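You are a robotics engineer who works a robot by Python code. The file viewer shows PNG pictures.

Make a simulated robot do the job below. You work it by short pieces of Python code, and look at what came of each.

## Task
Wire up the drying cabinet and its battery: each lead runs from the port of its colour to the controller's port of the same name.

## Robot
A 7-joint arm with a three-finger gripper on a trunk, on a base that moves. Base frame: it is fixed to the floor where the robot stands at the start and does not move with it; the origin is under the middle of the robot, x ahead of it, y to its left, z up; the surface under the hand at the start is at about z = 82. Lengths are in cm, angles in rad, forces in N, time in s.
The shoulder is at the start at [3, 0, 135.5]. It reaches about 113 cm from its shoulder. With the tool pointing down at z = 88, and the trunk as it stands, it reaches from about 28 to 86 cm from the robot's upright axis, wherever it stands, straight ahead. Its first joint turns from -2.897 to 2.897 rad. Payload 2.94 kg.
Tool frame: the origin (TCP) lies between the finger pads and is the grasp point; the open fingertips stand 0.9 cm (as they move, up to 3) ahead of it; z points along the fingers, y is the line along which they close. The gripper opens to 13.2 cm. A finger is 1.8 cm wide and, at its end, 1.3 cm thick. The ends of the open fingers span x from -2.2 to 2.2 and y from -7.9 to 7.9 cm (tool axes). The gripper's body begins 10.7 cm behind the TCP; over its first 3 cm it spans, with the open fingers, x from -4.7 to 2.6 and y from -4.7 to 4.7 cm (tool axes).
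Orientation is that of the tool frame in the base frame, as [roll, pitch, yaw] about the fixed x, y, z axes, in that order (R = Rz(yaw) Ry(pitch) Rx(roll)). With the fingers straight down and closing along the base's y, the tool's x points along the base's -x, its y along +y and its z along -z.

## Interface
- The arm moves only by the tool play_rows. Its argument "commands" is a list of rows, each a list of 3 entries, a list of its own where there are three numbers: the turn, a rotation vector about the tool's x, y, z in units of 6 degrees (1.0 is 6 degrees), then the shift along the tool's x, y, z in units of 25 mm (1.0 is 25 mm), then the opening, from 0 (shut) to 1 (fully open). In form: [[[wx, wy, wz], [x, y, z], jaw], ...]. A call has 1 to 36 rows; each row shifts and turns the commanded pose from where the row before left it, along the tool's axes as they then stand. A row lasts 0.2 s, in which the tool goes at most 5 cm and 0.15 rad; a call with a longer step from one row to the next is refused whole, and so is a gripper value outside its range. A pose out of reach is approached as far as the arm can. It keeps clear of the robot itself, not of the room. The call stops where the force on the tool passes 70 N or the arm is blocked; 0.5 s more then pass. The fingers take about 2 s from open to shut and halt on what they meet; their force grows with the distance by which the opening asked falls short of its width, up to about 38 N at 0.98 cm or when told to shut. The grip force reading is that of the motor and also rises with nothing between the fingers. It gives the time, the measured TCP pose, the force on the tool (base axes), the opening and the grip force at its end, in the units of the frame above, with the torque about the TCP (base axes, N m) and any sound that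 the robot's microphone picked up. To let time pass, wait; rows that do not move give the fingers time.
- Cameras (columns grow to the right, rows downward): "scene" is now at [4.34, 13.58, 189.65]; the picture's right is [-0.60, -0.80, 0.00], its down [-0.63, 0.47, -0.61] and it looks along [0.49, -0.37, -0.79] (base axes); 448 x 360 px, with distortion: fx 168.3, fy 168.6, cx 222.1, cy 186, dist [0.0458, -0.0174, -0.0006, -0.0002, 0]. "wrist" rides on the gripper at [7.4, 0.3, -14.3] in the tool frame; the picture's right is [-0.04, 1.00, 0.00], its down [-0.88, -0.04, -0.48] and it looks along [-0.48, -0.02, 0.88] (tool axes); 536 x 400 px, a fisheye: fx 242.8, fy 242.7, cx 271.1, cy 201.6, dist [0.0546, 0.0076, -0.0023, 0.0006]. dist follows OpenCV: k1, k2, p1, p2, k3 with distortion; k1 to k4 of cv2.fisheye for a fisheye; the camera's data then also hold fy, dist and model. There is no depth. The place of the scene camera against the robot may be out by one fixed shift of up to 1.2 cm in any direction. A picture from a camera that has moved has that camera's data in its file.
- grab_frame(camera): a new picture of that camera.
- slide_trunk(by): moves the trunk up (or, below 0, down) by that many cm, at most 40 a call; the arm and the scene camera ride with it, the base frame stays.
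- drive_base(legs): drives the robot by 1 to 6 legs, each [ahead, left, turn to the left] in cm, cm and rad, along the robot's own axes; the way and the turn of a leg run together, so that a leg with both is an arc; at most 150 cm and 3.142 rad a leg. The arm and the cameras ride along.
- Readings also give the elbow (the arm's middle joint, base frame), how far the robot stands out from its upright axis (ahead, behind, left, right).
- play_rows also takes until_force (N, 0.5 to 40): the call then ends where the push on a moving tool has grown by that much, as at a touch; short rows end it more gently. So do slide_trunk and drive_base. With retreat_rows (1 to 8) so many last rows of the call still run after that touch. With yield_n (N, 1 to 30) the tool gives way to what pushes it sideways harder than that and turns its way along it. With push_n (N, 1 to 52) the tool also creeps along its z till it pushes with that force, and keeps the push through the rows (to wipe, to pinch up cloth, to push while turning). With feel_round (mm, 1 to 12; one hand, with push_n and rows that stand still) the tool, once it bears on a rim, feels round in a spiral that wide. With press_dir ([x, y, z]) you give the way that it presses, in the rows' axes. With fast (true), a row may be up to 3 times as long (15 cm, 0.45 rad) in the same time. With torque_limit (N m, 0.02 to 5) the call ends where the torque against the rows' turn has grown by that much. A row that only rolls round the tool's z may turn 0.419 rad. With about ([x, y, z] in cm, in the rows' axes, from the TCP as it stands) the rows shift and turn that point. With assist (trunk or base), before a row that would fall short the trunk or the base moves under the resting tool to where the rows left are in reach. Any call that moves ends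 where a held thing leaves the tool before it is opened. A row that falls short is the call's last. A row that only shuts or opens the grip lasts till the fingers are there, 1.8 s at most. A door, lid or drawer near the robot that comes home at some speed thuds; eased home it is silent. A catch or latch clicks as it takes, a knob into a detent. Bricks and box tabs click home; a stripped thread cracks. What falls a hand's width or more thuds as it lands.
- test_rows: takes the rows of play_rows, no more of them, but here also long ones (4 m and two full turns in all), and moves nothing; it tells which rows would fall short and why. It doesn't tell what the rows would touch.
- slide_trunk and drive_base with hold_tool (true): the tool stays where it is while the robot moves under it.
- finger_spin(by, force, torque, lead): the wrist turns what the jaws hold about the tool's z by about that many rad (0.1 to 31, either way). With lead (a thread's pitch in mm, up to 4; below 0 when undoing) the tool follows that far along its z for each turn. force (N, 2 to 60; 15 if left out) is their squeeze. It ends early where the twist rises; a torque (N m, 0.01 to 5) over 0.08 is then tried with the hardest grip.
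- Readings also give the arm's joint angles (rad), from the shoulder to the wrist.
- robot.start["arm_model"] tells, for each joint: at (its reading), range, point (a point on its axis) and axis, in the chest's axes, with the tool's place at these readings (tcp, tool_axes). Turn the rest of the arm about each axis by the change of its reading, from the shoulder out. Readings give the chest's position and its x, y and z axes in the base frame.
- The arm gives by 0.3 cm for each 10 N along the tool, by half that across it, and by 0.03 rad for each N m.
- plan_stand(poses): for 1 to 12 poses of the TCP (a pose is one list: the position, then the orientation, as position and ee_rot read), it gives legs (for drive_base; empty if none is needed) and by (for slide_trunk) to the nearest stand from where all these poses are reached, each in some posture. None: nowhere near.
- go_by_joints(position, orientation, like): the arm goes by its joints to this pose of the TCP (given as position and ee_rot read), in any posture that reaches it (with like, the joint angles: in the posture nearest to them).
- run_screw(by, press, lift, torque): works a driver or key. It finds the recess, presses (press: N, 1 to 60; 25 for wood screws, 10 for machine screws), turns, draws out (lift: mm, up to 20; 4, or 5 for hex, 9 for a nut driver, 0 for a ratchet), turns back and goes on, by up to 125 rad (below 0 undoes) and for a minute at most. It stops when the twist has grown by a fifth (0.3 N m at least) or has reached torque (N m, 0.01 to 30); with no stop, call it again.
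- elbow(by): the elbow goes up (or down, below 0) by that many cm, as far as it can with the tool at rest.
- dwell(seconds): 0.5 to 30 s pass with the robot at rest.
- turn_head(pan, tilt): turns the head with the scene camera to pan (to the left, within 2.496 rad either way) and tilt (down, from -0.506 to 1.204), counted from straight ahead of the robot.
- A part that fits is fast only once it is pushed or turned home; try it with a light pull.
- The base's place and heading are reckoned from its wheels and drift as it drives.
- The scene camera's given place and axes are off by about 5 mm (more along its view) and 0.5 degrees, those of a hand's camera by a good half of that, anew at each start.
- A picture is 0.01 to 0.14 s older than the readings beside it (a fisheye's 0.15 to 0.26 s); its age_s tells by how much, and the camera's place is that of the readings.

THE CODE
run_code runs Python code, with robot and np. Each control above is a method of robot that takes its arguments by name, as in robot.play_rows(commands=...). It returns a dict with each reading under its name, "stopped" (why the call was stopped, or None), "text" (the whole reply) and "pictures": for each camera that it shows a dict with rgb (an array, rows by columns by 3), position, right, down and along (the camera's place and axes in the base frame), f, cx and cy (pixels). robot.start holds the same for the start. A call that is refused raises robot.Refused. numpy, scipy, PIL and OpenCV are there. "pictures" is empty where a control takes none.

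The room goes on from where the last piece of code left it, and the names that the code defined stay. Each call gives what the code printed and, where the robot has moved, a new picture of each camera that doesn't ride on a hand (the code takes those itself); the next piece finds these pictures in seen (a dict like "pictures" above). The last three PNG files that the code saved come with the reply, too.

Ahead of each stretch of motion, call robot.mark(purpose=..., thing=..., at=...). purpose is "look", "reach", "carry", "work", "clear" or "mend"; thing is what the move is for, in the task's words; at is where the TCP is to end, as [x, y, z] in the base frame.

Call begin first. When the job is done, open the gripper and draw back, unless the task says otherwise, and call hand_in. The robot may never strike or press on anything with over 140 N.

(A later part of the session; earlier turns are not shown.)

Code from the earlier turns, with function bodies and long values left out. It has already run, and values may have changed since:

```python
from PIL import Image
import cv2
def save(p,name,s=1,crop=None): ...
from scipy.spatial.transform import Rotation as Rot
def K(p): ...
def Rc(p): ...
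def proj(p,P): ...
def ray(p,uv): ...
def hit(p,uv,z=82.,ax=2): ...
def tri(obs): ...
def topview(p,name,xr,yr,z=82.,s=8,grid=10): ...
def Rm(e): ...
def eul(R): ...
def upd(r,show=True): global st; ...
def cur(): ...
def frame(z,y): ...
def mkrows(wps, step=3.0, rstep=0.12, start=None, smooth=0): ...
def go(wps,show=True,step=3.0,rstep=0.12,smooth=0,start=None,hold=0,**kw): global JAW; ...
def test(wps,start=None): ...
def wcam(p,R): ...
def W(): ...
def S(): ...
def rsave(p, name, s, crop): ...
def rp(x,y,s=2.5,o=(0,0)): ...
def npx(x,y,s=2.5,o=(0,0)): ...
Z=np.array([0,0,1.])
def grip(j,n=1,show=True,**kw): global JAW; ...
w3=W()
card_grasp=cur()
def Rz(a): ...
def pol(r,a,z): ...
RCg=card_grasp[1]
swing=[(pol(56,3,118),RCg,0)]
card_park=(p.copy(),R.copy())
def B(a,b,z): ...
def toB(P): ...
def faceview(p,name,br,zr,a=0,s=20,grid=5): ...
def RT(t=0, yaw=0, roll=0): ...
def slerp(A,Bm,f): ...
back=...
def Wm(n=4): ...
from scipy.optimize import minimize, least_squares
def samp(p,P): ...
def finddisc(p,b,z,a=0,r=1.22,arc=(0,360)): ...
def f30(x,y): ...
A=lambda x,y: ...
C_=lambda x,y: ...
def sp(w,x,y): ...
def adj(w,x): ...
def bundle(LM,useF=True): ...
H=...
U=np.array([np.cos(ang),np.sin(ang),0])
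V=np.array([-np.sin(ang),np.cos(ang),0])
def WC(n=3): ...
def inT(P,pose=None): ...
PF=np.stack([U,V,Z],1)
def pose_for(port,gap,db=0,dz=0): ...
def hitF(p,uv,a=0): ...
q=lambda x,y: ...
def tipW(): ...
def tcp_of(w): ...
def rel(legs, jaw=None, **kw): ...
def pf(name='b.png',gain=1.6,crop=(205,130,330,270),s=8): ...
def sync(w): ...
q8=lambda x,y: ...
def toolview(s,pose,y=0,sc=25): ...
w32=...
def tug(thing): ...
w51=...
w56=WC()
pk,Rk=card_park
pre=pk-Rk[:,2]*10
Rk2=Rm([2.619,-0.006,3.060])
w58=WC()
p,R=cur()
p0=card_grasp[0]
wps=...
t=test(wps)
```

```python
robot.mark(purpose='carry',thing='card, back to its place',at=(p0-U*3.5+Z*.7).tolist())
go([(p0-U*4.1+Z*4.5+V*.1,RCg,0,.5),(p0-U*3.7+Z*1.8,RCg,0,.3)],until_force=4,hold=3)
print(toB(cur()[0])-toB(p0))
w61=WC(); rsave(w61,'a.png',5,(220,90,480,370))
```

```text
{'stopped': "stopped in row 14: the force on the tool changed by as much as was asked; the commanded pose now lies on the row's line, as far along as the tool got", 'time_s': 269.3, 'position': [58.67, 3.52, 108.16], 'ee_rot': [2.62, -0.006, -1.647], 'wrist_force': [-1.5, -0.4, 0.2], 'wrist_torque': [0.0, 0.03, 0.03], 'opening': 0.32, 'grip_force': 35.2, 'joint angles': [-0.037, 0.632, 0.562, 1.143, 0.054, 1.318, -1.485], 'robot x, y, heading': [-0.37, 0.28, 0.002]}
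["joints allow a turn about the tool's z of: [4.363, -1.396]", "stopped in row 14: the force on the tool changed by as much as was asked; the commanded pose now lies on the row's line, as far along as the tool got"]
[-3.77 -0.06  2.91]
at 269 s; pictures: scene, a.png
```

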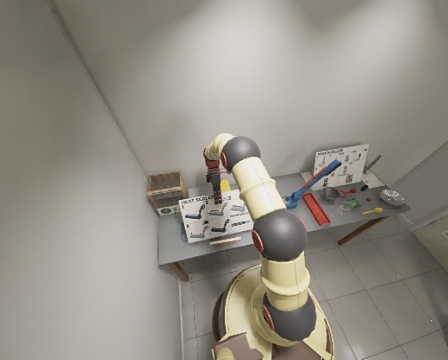

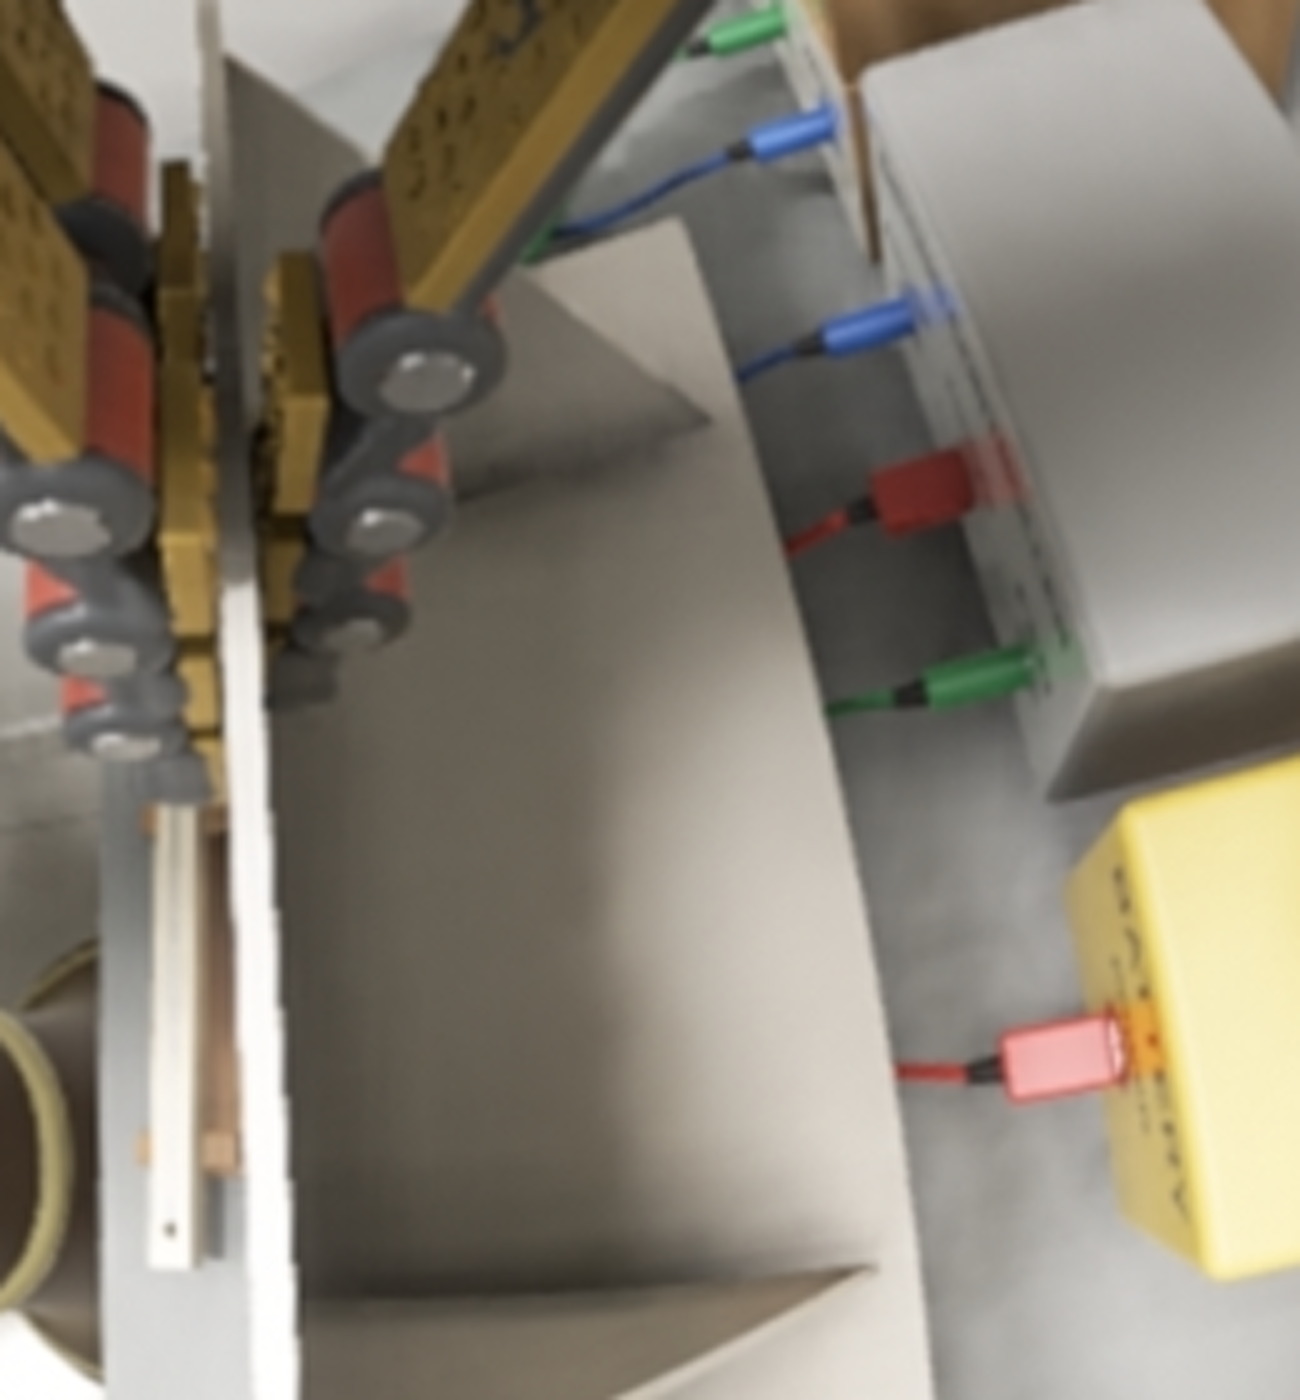

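```python
rsave(w51,'a.png',7,(390,200,500,400)); rsave(w32,'b.png',9,(415,320,536,400)); rsave(w3,'c.png',8,(205,220,260,360))
print(toB(hit(w56,rp(620,912),82.25)),toB(hit(w56,rp(275,888),82.25)),toB(hit(w51,rp(770,600,2),82.25)))
```

```text
[-22.3    2.77  82.25] [-22.46  23.18  82.25] [-22.17   1.98  82.25]
at 269 s; pictures: a.png, b.png, c.png
```

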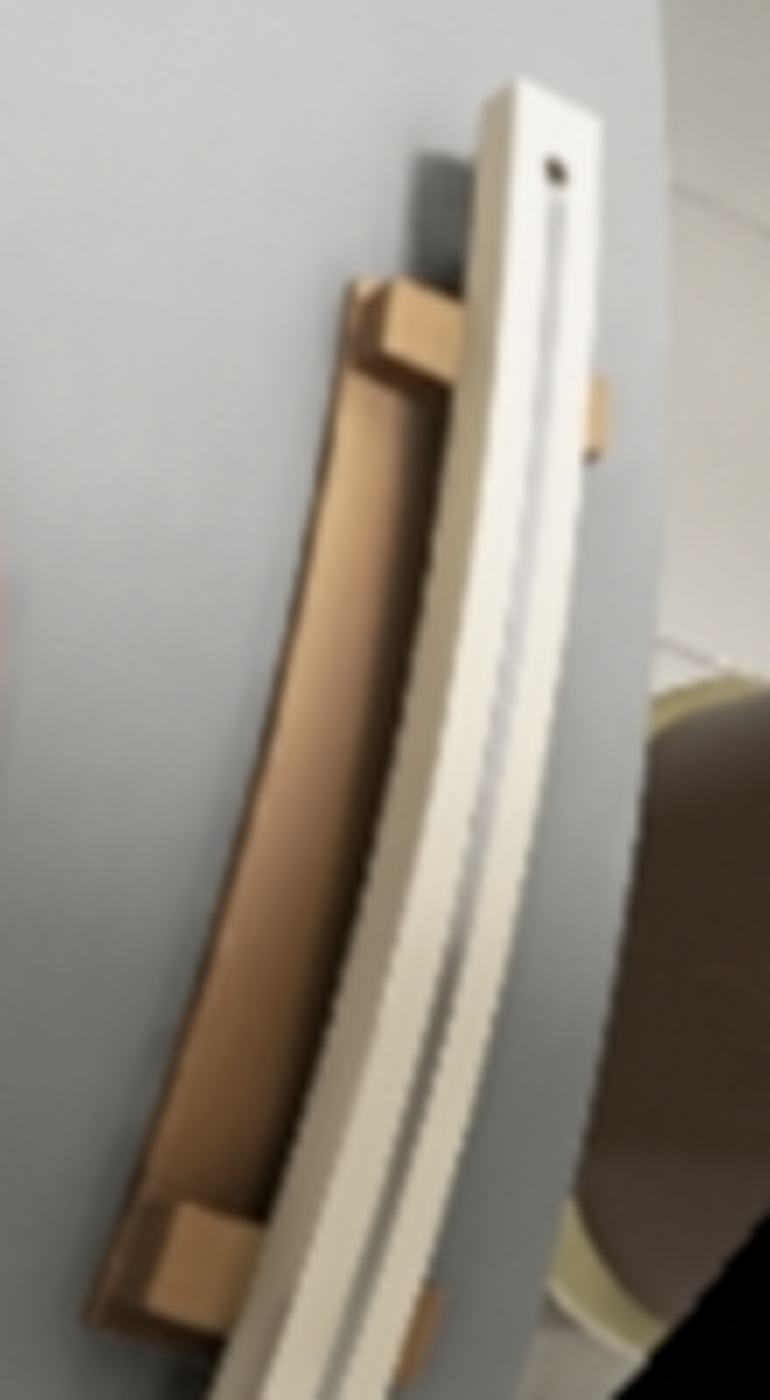

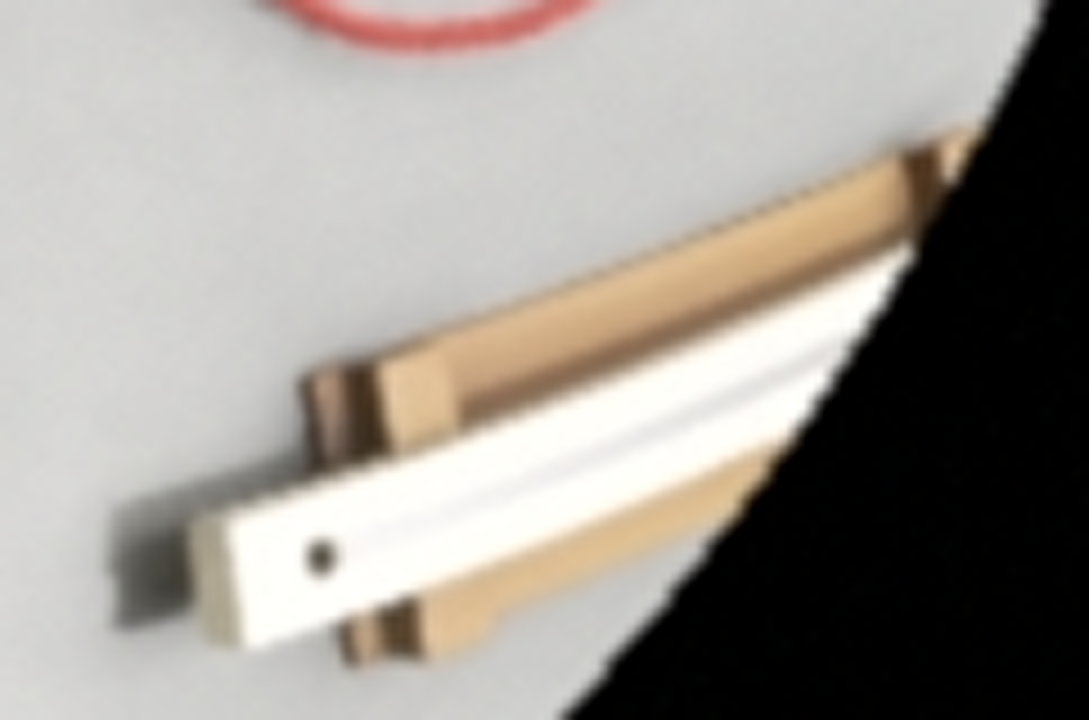

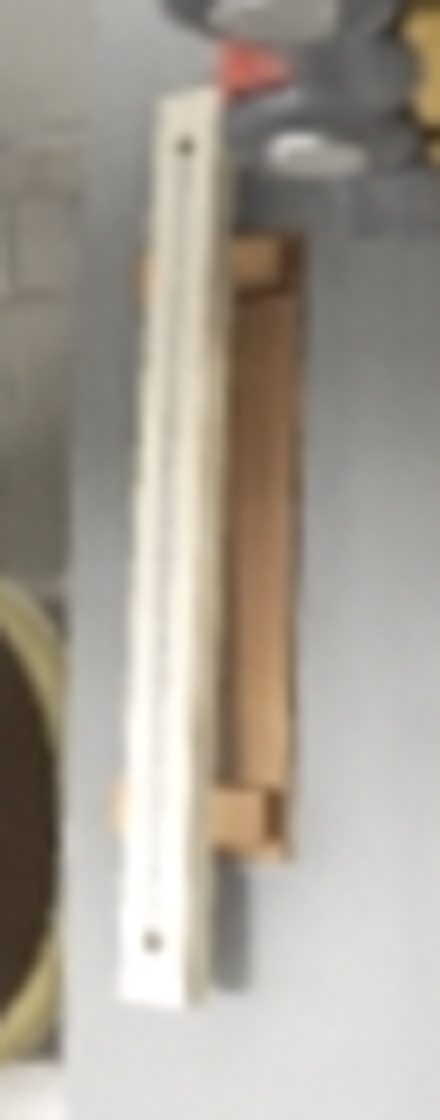

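```python
w3c=adj(w3,H)
qa=lambda x,y:rp(x,y,7,(390,200)); qb=lambda x,y:rp(x,y,9,(415,320)); qc=lambda x,y:rp(x,y,8,(205,220))
for n,o in [('strip hole R',[(w51,qa(556,172)),(w3c,qc(152,941))]),('strip corner R',[(w51,qa(520,75)),(w3c,qc(186,1008))]),('strip hole L',[(w32,qb(321,557)),(w3c,qc(184,146))]),('strip corner L',[(w32,qb(225,512)),(w3c,qc(220,86))]),
 ('block L',[(w51,qa(147,1300)),(w32,qb(379,362)),(w3c,qc(278,237))]),('block R',[(w51,qa(398,281)),(w3c,qc(262,840))]),('base R',[(w51,qa(357,280)),(w3c,qc(290,860))])]:
    Xx,res=tri(o); print(n,toB(Xx),res)
# the card's own edges at its first place
for n,uv in [('foot rear left',rp(466,252,3,(200,50))),('gusset L',rp(484,375,3,(200,50))),('gusset R',rp(585,881,3,(200,50))),('edge',rp(622,1000,3,(200,50))),('edge',rp(560,600,3,(200,50)))]:
    print(n,toB(hit(w3c,uv,82.4)))
print(toB(p0))
```

```text
strip hole R [-28.7   -7.53  83.94] [array([1.5, 0.1]), array([1., 0.])]
strip corner R [-27.94  -8.89  83.91] [array([2.2, 0.1]), array([1.5, 0. ])]
strip hole L [-27.85   9.87  84.1 ] [array([0.6, 0.6]), array([ 0.5, -0.2])]
strip corner L [-26.88  11.14  84.08] [array([0.7, 0.7]), array([ 0.6, -0.2])]
block L [-25.94   7.74  83.25] [array([1. , 2.2]), array([0.9, 0.2]), array([1.2, 0.4])]
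block R [-26.67  -5.4   82.92] [array([2.2, 0.1]), array([ 1.3, -0. ])]
base R [-26.67  -5.86  81.89] [array([2. , 0.1]), array([ 1.2, -0.1])]
foot rear left [-1.82 24.33 82.4 ]
gusset L [-2.85 15.89 82.4 ]
gusset R [-2.62 -9.43 82.4 ]
edge [ -1.51 -14.86  82.4 ]
edge [-1.77  3.2  82.4 ]
[ -8.18   2.54 105.25]
at 269 s; pictures: none, as the robot has not moved
```

```python
E0=B(-1.7,2.54,82.03)
def cardpose(a,h,th,db=0):
    Q=Rot.from_rotvec(V*np.radians(th)).as_matrix(); return B(a,2.54+db,82.03+h)+Q@(p0-E0),Q@RCg
def cardnow():
    p,R=cur(); Q=R@RCg.T; E=p+Q@(E0-p0); return toB(E)-[0,2.54,82.03],np.degrees(Rot.from_matrix(Q).as_rotvec()@PF)
def cw(l,step=1.5): return [(*cardpose(*x),0,step) for x in l]
print(cardnow())
path=[(-6.2,5,0),(-10,6,9),(-15,5.5,20),(-20,4.5,31),(-22.4,2.6,36)]
slide=[(-22.9,0,36),(-20,0,27),(-16,0,18),(-11,0,13),(-5,0,9)]
for x in path+slide:
    p,R=cardpose(*x); print(x,toB(p),toB(p-R[:,2]*27))
t=test(cw(path+slide))
if 'every row' in t['text']:
    robot.mark(purpose='mend',thing='card, off the leads and beyond their loops',at=cardpose(-22.9,0,36)[0].tolist())
    go(cw(path),rstep=.07,hold=2)
    w62=WC(); sync(w62); rsave(w62,'a.png',2.5,None); print(cardnow())
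```

```text
(array([-5.54, -0.09,  2.89]), array([-0.06,  0.17, -0.  ]))
(-6.2, 5, 0) [-12.68   2.54 110.25] [  0.7    2.82 133.7 ]
(-10, 6, 9) [-12.76   2.54 111.98] [  4.12   2.82 133.05]
(-15, 5.5, 20) [-13.14   2.54 111.56] [  7.45   2.82 129.02]
(-20, 4.5, 31) [-13.59   2.54 109.77] [  9.95   2.82 122.98]
(-22.4, 2.6, 36) [-13.99   2.54 107.22] [ 10.62   2.82 118.33]
(-22.9, 0, 36) [-14.49   2.54 104.62] [ 10.12   2.82 115.73]
(-20, 0, 27) [-15.23   2.54 105.66] [  7.34   2.82 120.48]
(-16, 0, 18) [-14.98   2.54 106.11] [  4.99   2.82 124.28]
(-11, 0, 13) [-12.09   2.54 106.11] [  6.23   2.82 125.95]
(-5, 0, 9) [ -7.76   2.54 105.98] [  9.12   2.82 127.05]
every row is in reach
{'stopped': None, 'time_s': 272.8, 'position': [56.49, 3.77, 107.13], 'ee_rot': [2.005, 0.006, -1.646], 'wrist_force': [-0.2, 0.9, -2.7], 'wrist_torque': [-0.04, -0.31, 0.02], 'opening': 0.32, 'grip_force': 35.3, 'joint angles': [-0.023, 1.145, 0.309, 0.827, 0.099, 1.986, -1.496], 'robot x, y, heading': [-0.37, 0.28, 0.002]}
['mean force: [0.21, 0.11, -2.74]', "joints allow a turn about the tool's z of: [4.363, -1.396]"]
(array([-22.22,   0.1 ,   2.41]), array([ 0.07, 35.49,  0.12]))
at 273 s; pictures: scene, a.png
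```

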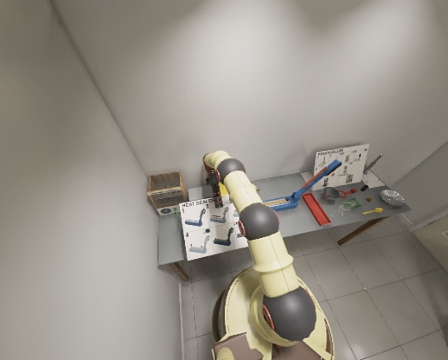

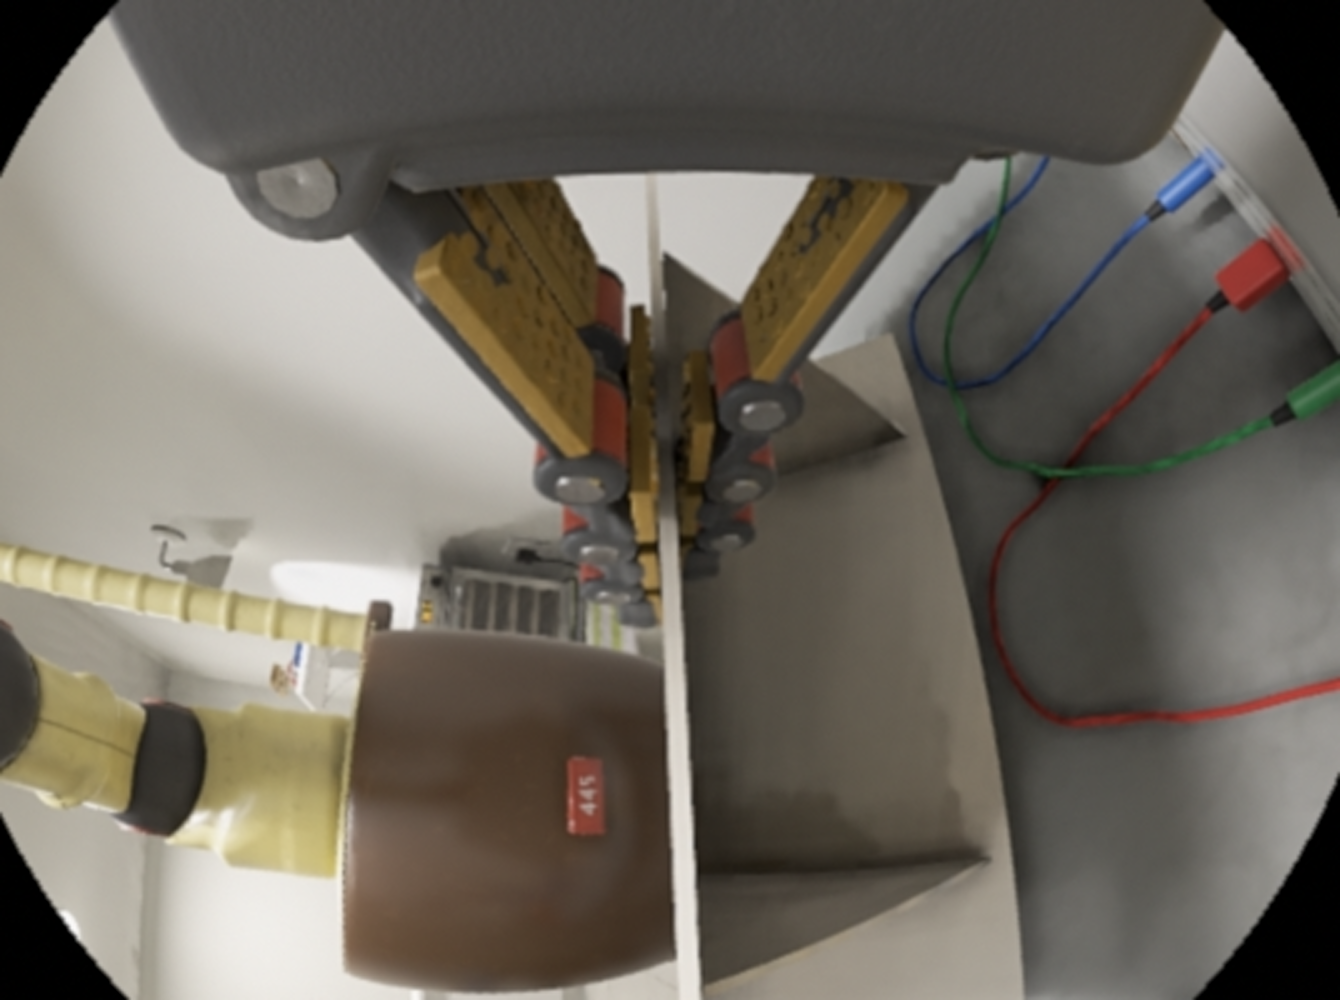

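```python
for n,uv in [('red',(994,610)),('red',(1001,660)),('blue',(914,345)),('blue',(928,375))]: print(n,toB(hit(w62,rp(*uv),82.25)))
p,R=cur(); Q=R@RCg.T
for c in [B(-1.8,24.3,82.4),B(-1.77,3.2,82.4),B(-1.5,-17.8,82.4)]:
    Pw=p+Q@(c-p0); u=proj(w62,Pw); print(toB(Pw),(535-u[0]+.5)*2.5-.5,(399-u[1]+.5)*2.5-.5)
```

```text
red [-21.73   4.27  82.25]
red [-21.97   1.32  82.25]
blue [-22.14  24.59  82.25]
blue [-21.81  21.51  82.25]
[-22.12  24.4   84.84] 889.8836423633533 335.71059589327285
[-22.07   3.3   84.78] 966.8676559746682 625.6055986246624
[-21.82 -17.7   84.59] 1020.4363510716541 1013.3512443715545
at 273 s; pictures: none, as the robot has not moved
```

```python
robot.mark(purpose='mend',thing='card, edge down beyond the loops',at=cardpose(-22.8,0,35.5)[0].tolist())
rel([(-.55,0,-1.2,.45),(0,0,-1.9,.15)],until_force=3)
print(cardnow()); w63=WC(); rsave(w63,'a.png',4.5,(300,50,536,400))
```

```text
{'stopped': "stopped in row 16: the force on the tool changed by as much as was asked; the commanded pose now lies on the row's line, as far along as the tool got", 'time_s': 276.5, 'position': [56.09, 3.83, 104.54], 'ee_rot': [1.995, -0.001, -1.643], 'wrist_force': [0.3, -0.4, -0.2], 'wrist_torque': [-0.28, -0.14, 0.03], 'opening': 0.32, 'grip_force': 35.4, 'joint angles': [-0.024, 1.194, 0.311, 0.806, 0.098, 1.97, -1.494], 'robot x, y, heading': [-0.37, 0.28, 0.002]}
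["joints allow a turn about the tool's z of: [4.363, -1.396]", "stopped in row 16: the force on the tool changed by as much as was asked; the commanded pose now lies on the row's line, as far along as the tool got"]
(array([-22.94,  -0.11,  -0.08]), array([-0.3 , 35.98,  0.11]))
at 277 s; pictures: scene, a.png
```

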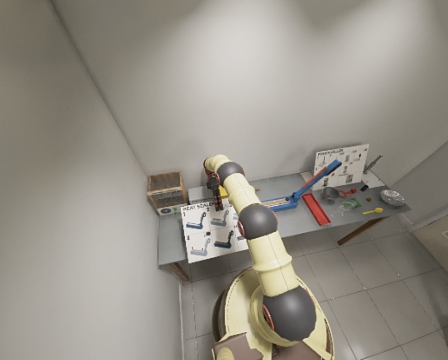

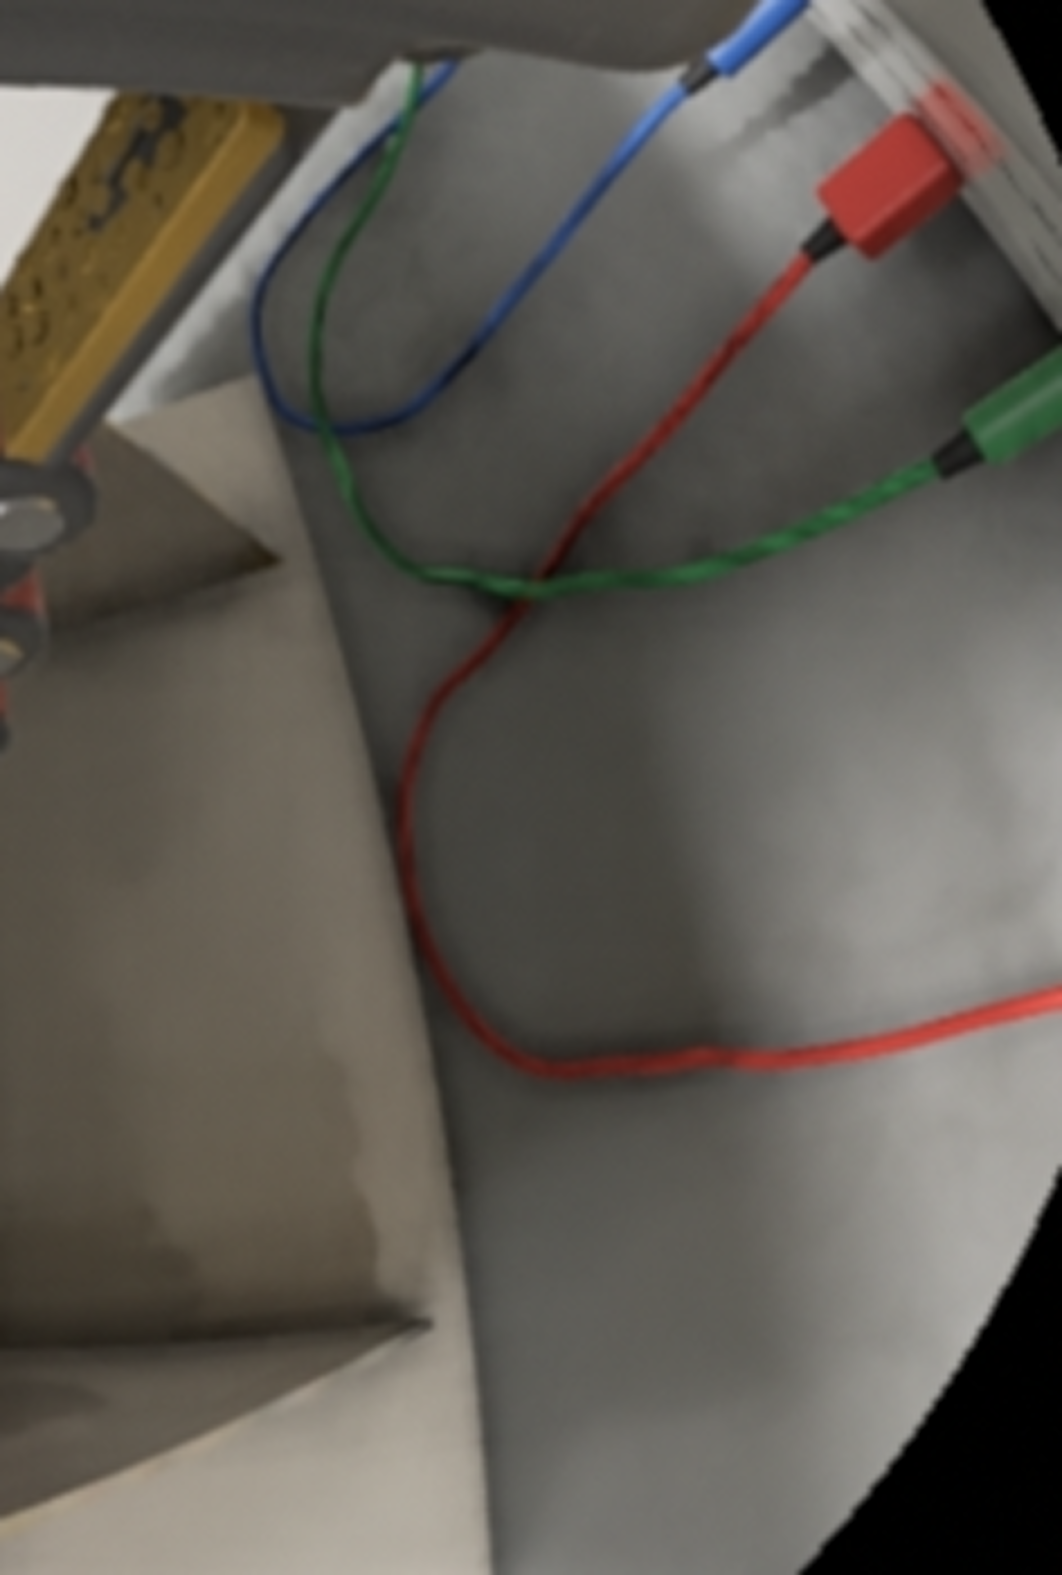

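```python
ROLL=-0.45
def cardpose(a,h,th,db=0):
    Q=Rot.from_rotvec(U*np.radians(ROLL)).as_matrix()@Rot.from_rotvec(V*np.radians(th)).as_matrix(); return B(a,2.54+db,82.03+h)+Q@(p0-E0),Q@RCg
robot.mark(purpose='carry',thing='card, slid back to its place',at=cardpose(-5,0,0)[0].tolist())
go(cw([(-21.5,-.12,34),(-19,-.12,27),(-16,-.12,20)],.6),rstep=.025,until_force=7)
print(cardnow()); w64=WC(); rsave(w64,'a.png',4.5,(300,50,536,400))
```

```text
{'stopped': None, 'time_s': 279.3, 'position': [56.42, 3.93, 105.87], 'ee_rot': [2.272, 0.0, -1.643], 'wrist_force': [-1.0, 0.1, -1.0], 'wrist_torque': [-0.05, 0.01, 0.06], 'opening': 0.32, 'grip_force': 35.7, 'joint angles': [-0.031, 0.925, 0.419, 1.0, 0.08, 1.656, -1.496], 'robot x, y, heading': [-0.37, 0.28, 0.002]}
["joints allow a turn about the tool's z of: [4.363, -1.396]"]
(array([-16.13,   0.15,  -0.19]), array([-0.01, 20.11,  0.18]))
at 280 s; pictures: scene, a.png
```

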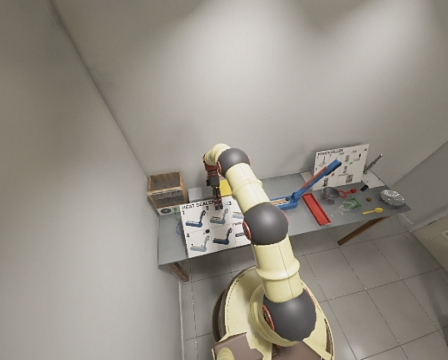

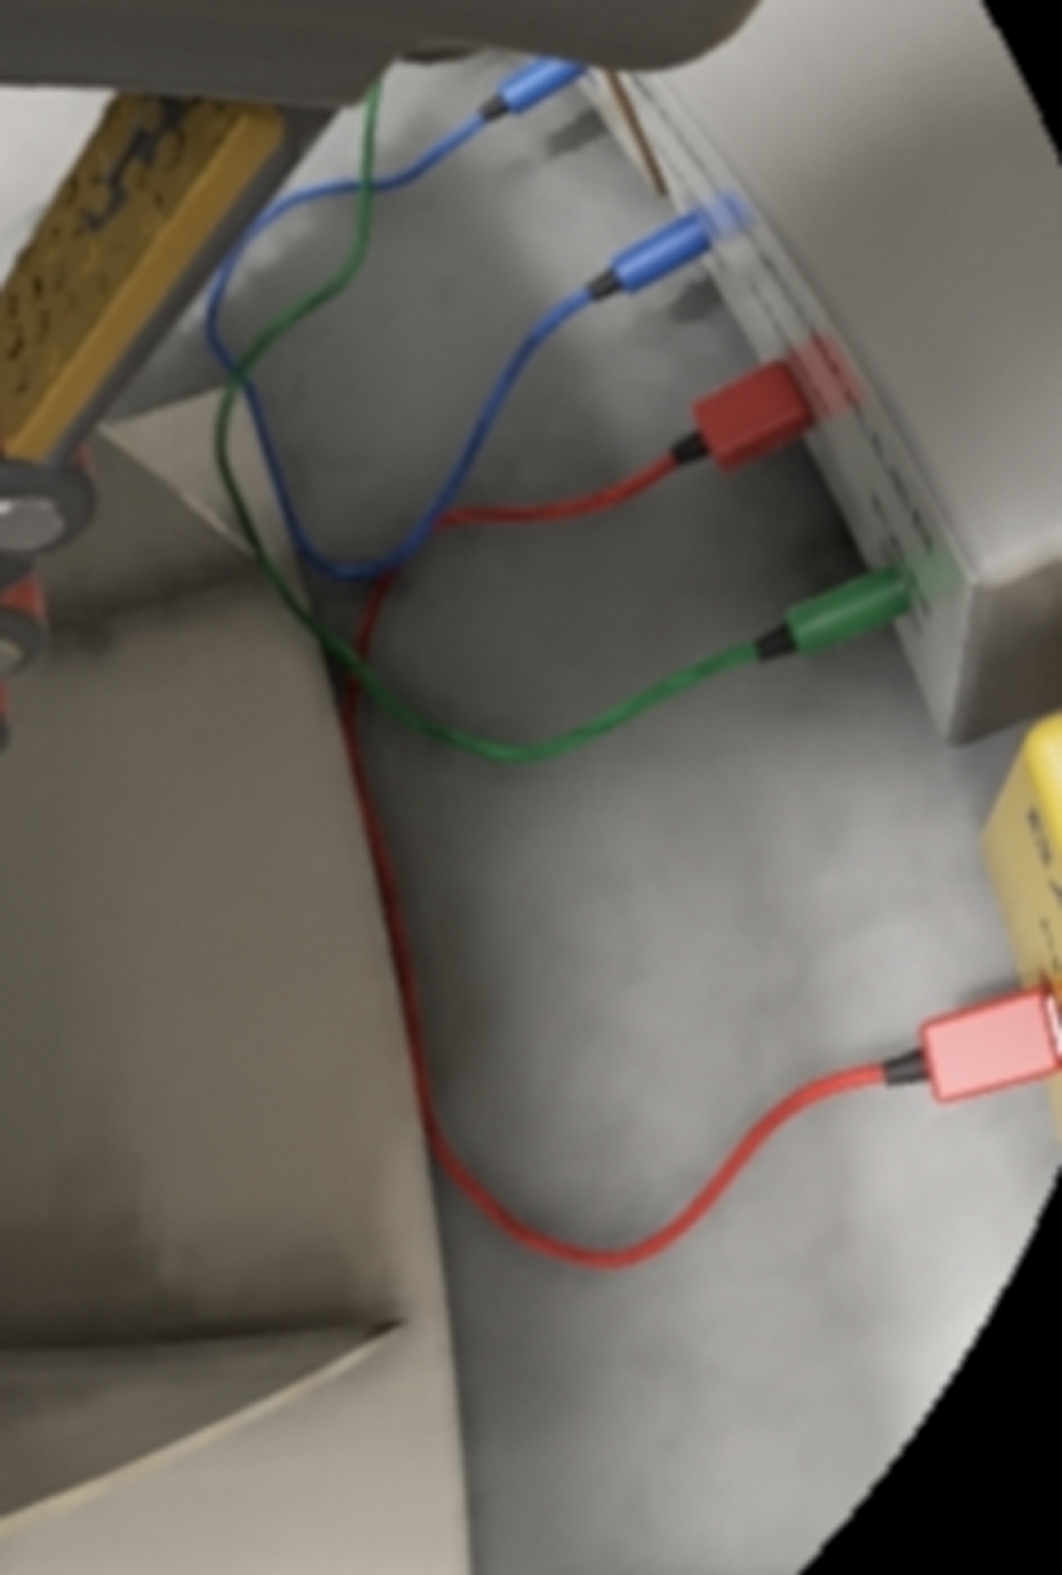

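```python
go(cw([(-13,-.15,15),(-10,-.15,11.5)],.6),rstep=.025,until_force=6,hold=2)
print(cardnow()); w65=WC(); rsave(w65,'a.png',4.5,(280,50,516,400))
```

```text
{'stopped': "stopped in row 7: the force on the tool changed by as much as was asked; the commanded pose now lies on the row's line, as far along as the tool got", 'time_s': 281.8, 'position': [57.61, 3.93, 106.15], 'ee_rot': [2.345, 0.001, -1.642], 'wrist_force': [-0.9, -1.2, 2.3], 'wrist_torque': [-0.01, 0.0, 0.07], 'opening': 0.32, 'grip_force': 34.9, 'joint angles': [-0.031, 0.894, 0.422, 1.011, 0.075, 1.602, -1.497], 'robot x, y, heading': [-0.37, 0.28, 0.002]}
["joints allow a turn about the tool's z of: [4.363, -1.396]", "stopped in row 7: the force on the tool changed by as much as was asked; the commanded pose now lies on the row's line, as far along as the tool got"]
(array([-13.18,   0.31,   0.01]), array([ 0.1 , 15.93,  0.25]))
at 282 s; pictures: scene, a.png
```

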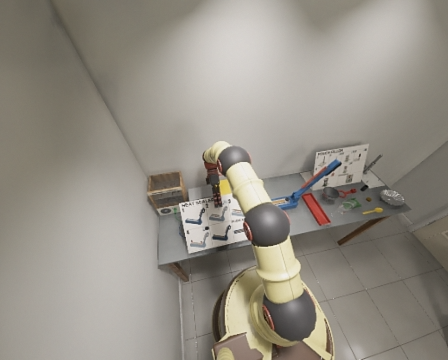

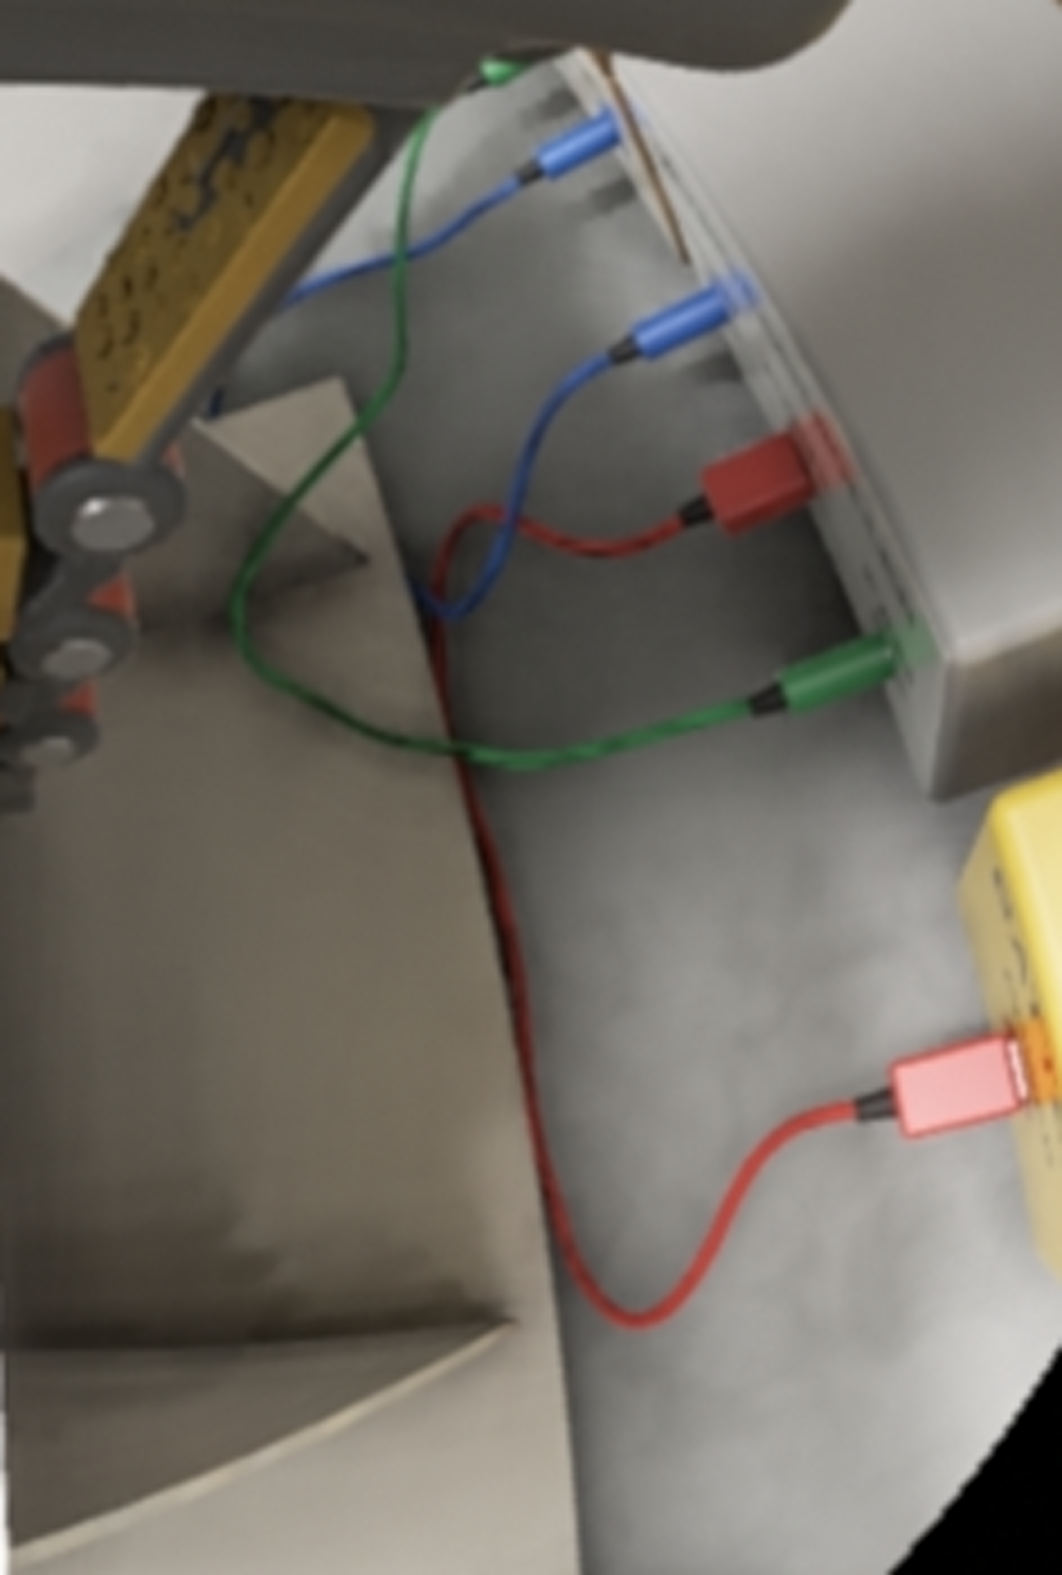

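```python
ROLL=0.0
go(cw([(-12.5,.02,11.8),(-10,.02,9.5)],.5),rstep=.02,until_force=6,hold=2)
print(cardnow()); w66=WC(); rsave(w66,'a.png',4.5,(280,50,516,400))
```

```text
{'stopped': "stopped in row 7: the force on the tool changed by as much as was asked; the commanded pose now lies on the row's line, as far along as the tool got", 'time_s': 283.6, 'position': [56.66, 3.67, 106.3], 'ee_rot': [2.408, 0.001, -1.646], 'wrist_force': [-1.4, -0.7, 1.0], 'wrist_torque': [-0.05, 0.02, 0.03], 'opening': 0.32, 'grip_force': 35.6, 'joint angles': [-0.03, 0.81, 0.466, 1.087, 0.072, 1.504, -1.499], 'robot x, y, heading': [-0.37, 0.28, 0.002]}
["joints allow a turn about the tool's z of: [4.363, -1.396]", "stopped in row 7: the force on the tool changed by as much as was asked; the commanded pose now lies on the row's line, as far along as the tool got"]
(array([-12.59,  -0.01,   0.2 ]), array([ 0.18, 12.32,  0.03]))
at 284 s; pictures: scene, a.png
```

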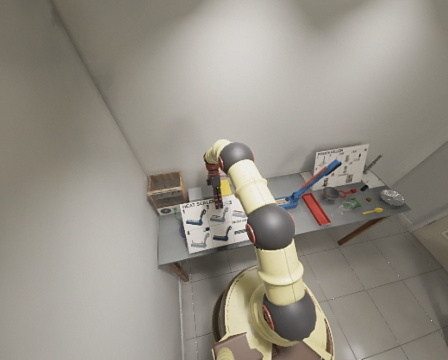

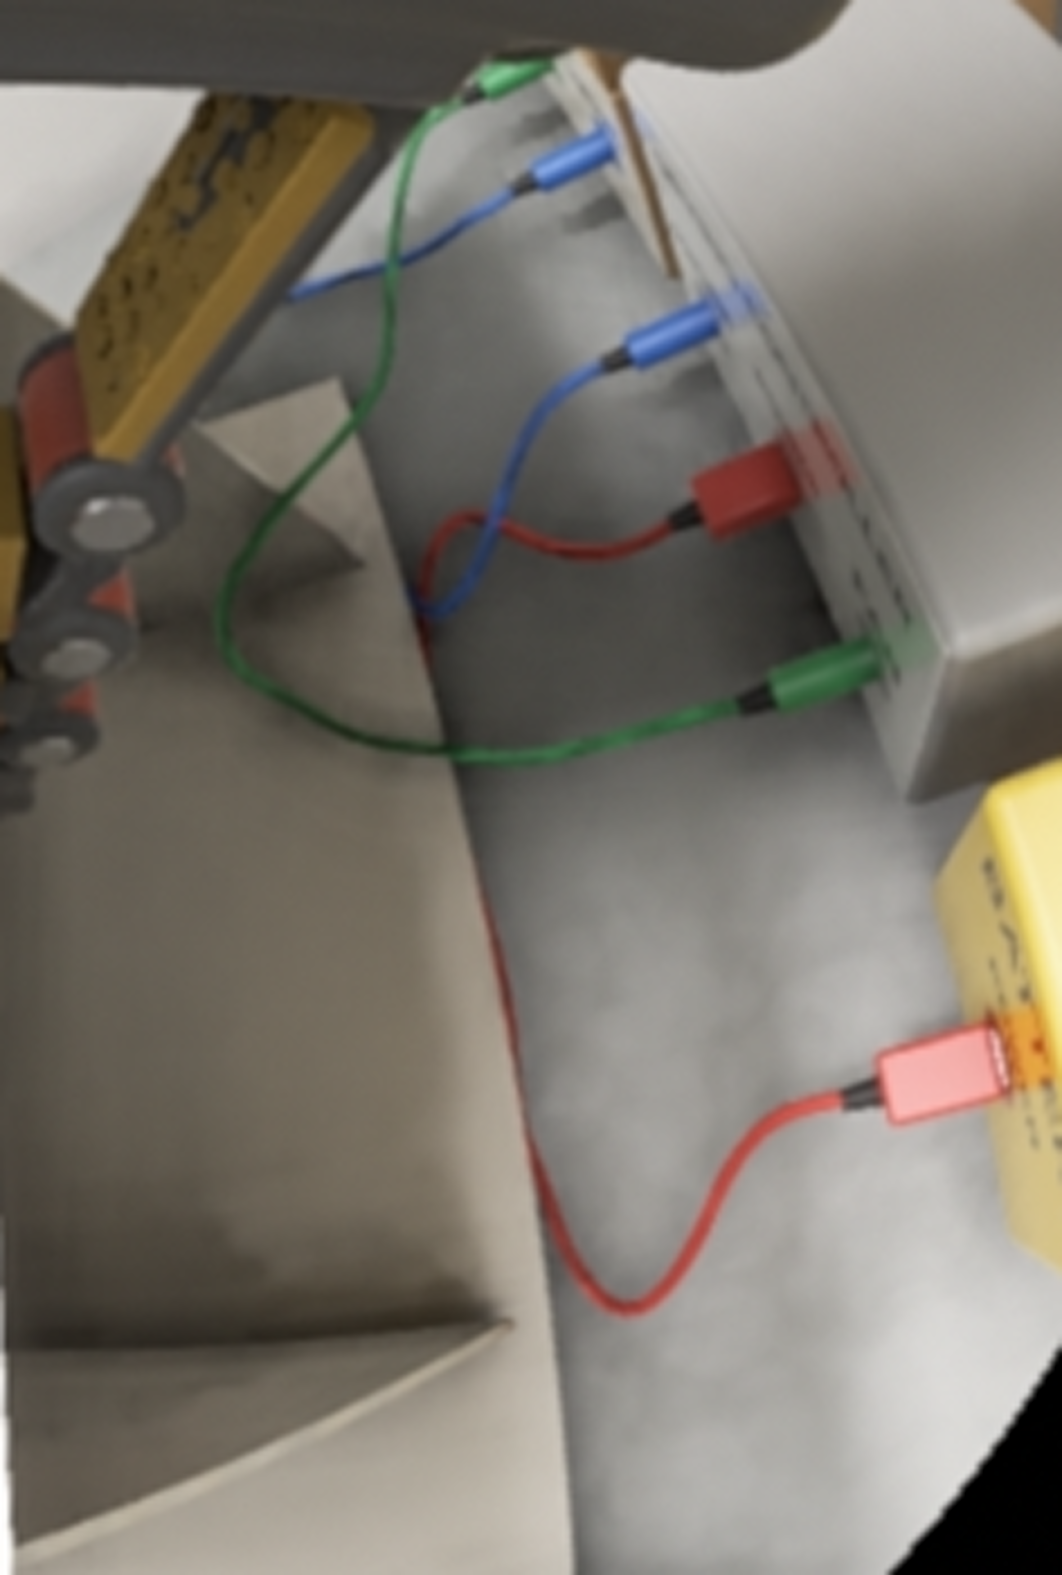

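```python
ROLL=0.15
go(cw([(-11.5,.33,10),(-8.5,.33,7)],.5),rstep=.02,until_force=8,hold=2)
print(cardnow()); w67=WC(); rsave(w67,'a.png',4.5,(280,50,516,400))
```

```text
{'stopped': None, 'time_s': 285.6, 'position': [58.43, 3.5, 106.08], 'ee_rot': [2.504, -0.001, -1.649], 'wrist_force': [-0.8, 0.5, -1.3], 'wrist_torque': [0.03, 0.01, 0.04], 'opening': 0.32, 'grip_force': 35.8, 'joint angles': [-0.03, 0.777, 0.473, 1.096, 0.065, 1.424, -1.494], 'robot x, y, heading': [-0.37, 0.28, 0.002]}
['mean force: [-1.43, 0.17, -1.44]', "joints allow a turn about the tool's z of: [4.363, -1.396]"]
(array([-8.51, -0.06,  0.23]), array([ 0.15,  6.82, -0.13]))
at 286 s; pictures: scene, a.png
```

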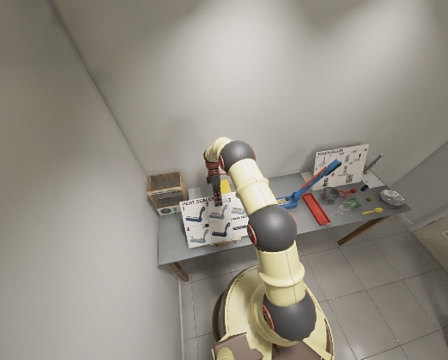

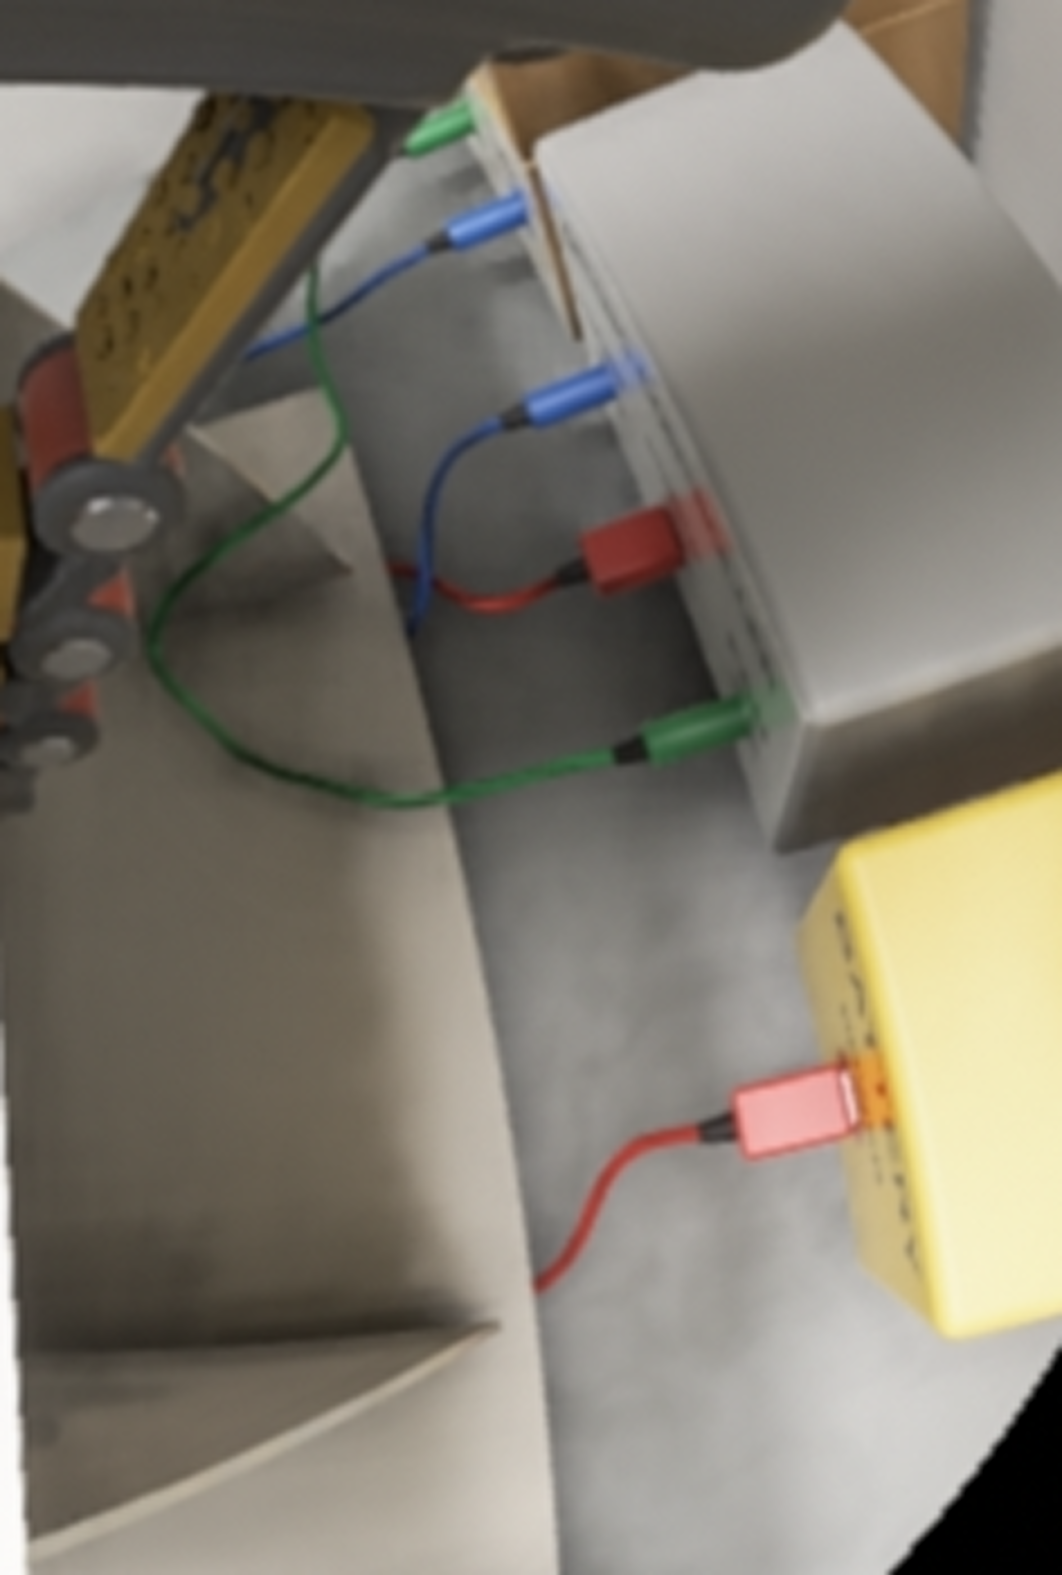

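```python
CP=np.array([hit(w3c,rp(x,y,3,(200,50)),82.4) for x,y in [(466,252),(484,375),(585,881)]])
p3,R3=tcp_of(w3)
def cardfit(w,px,free=False):
    p,R=tcp_of(w); piv=np.array([0,0,2.0]); T=lambda P:(np.asarray(P)-p3)@R3
    def mp(P,x): return p+((T(P)-piv)@Rot.from_rotvec(x[:3]).as_matrix().T+piv+x[3:])@R.T
    s=least_squares(lambda x:np.r_[(proj(w,mp(CP,x))-np.array(px)).ravel()/.5,x[3:]/(1.5 if free else .1),x[:3]/.1],np.zeros(6))
    for n,P in [('rear L',B(-1.8,24.3,82.03)),('rear R',B(-1.5,-17.8,82.03)),('front L',B(-21.4,24.2,82.03)),('front R',B(-21.1,-17.9,82.03)),('foot mid',B(-11.5,3.2,82.03)),('com',B(-13,3.2,90.5)),('box mid',B(-11.5,3.2,95.3))]:
        d=toB(mp(P,s.x))-toB(P); print(n,toB(mp(P,s.x)),'moved',d,round(np.linalg.norm(d),2))
    print(s.cost)
q45=lambda x,y:rp(x,y,4.5,(280,50))
cardfit(w67,[q45(324,388),q45(352,571),q45(499,1326)])
go(cw([(-6.5,.3,6),(-4.4,.3,5.3)],.45),rstep=.02,until_force=7,hold=3)
print(cardnow()); w68=WC(); rsave(w68,'a.png',4.5,(280,50,516,400)); rsave(w68,'b.png',2,None)
```

```text
rear L [-9.27 24.2  82.24] moved [-7.47 -0.1   0.21] 7.48
rear R [ -8.82 -17.9   82.14] moved [-7.32 -0.1   0.11] 7.32
front L [-28.66  24.03  85.08] moved [-7.26 -0.17  3.05] 7.88
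front R [-28.21 -18.07  84.99] moved [-7.11 -0.17  2.96] 7.7
foot mid [-18.79   3.06  83.62] moved [-7.29 -0.14  1.59] 7.46
com [-19.04   3.05  92.22] moved [-6.04 -0.15  1.72] 6.29
box mid [-16.86   3.06  96.75] moved [-5.36 -0.14  1.45] 5.56
0.3951310982019649
{'stopped': None, 'time_s': 288.2, 'position': [62.1, 3.16, 106.31], 'ee_rot': [2.52, 0.0, -1.639], 'wrist_force': [-2.8, 0.2, 1.8], 'wrist_torque': [0.11, 0.32, 0.09], 'opening': 0.32, 'grip_force': 34.6, 'joint angles': [-0.026, 0.862, 0.417, 0.993, 0.058, 1.482, -1.497], 'robot x, y, heading': [-0.37, 0.28, 0.002]}
['mean force: [-3.01, -0.72, 1.97]', "joints allow a turn about the tool's z of: [4.363, -1.396]"]
(array([-4.44, -0.  ,  0.52]), array([0.19, 5.91, 0.44]))
at 288 s; pictures: scene, a.png, b.png
```

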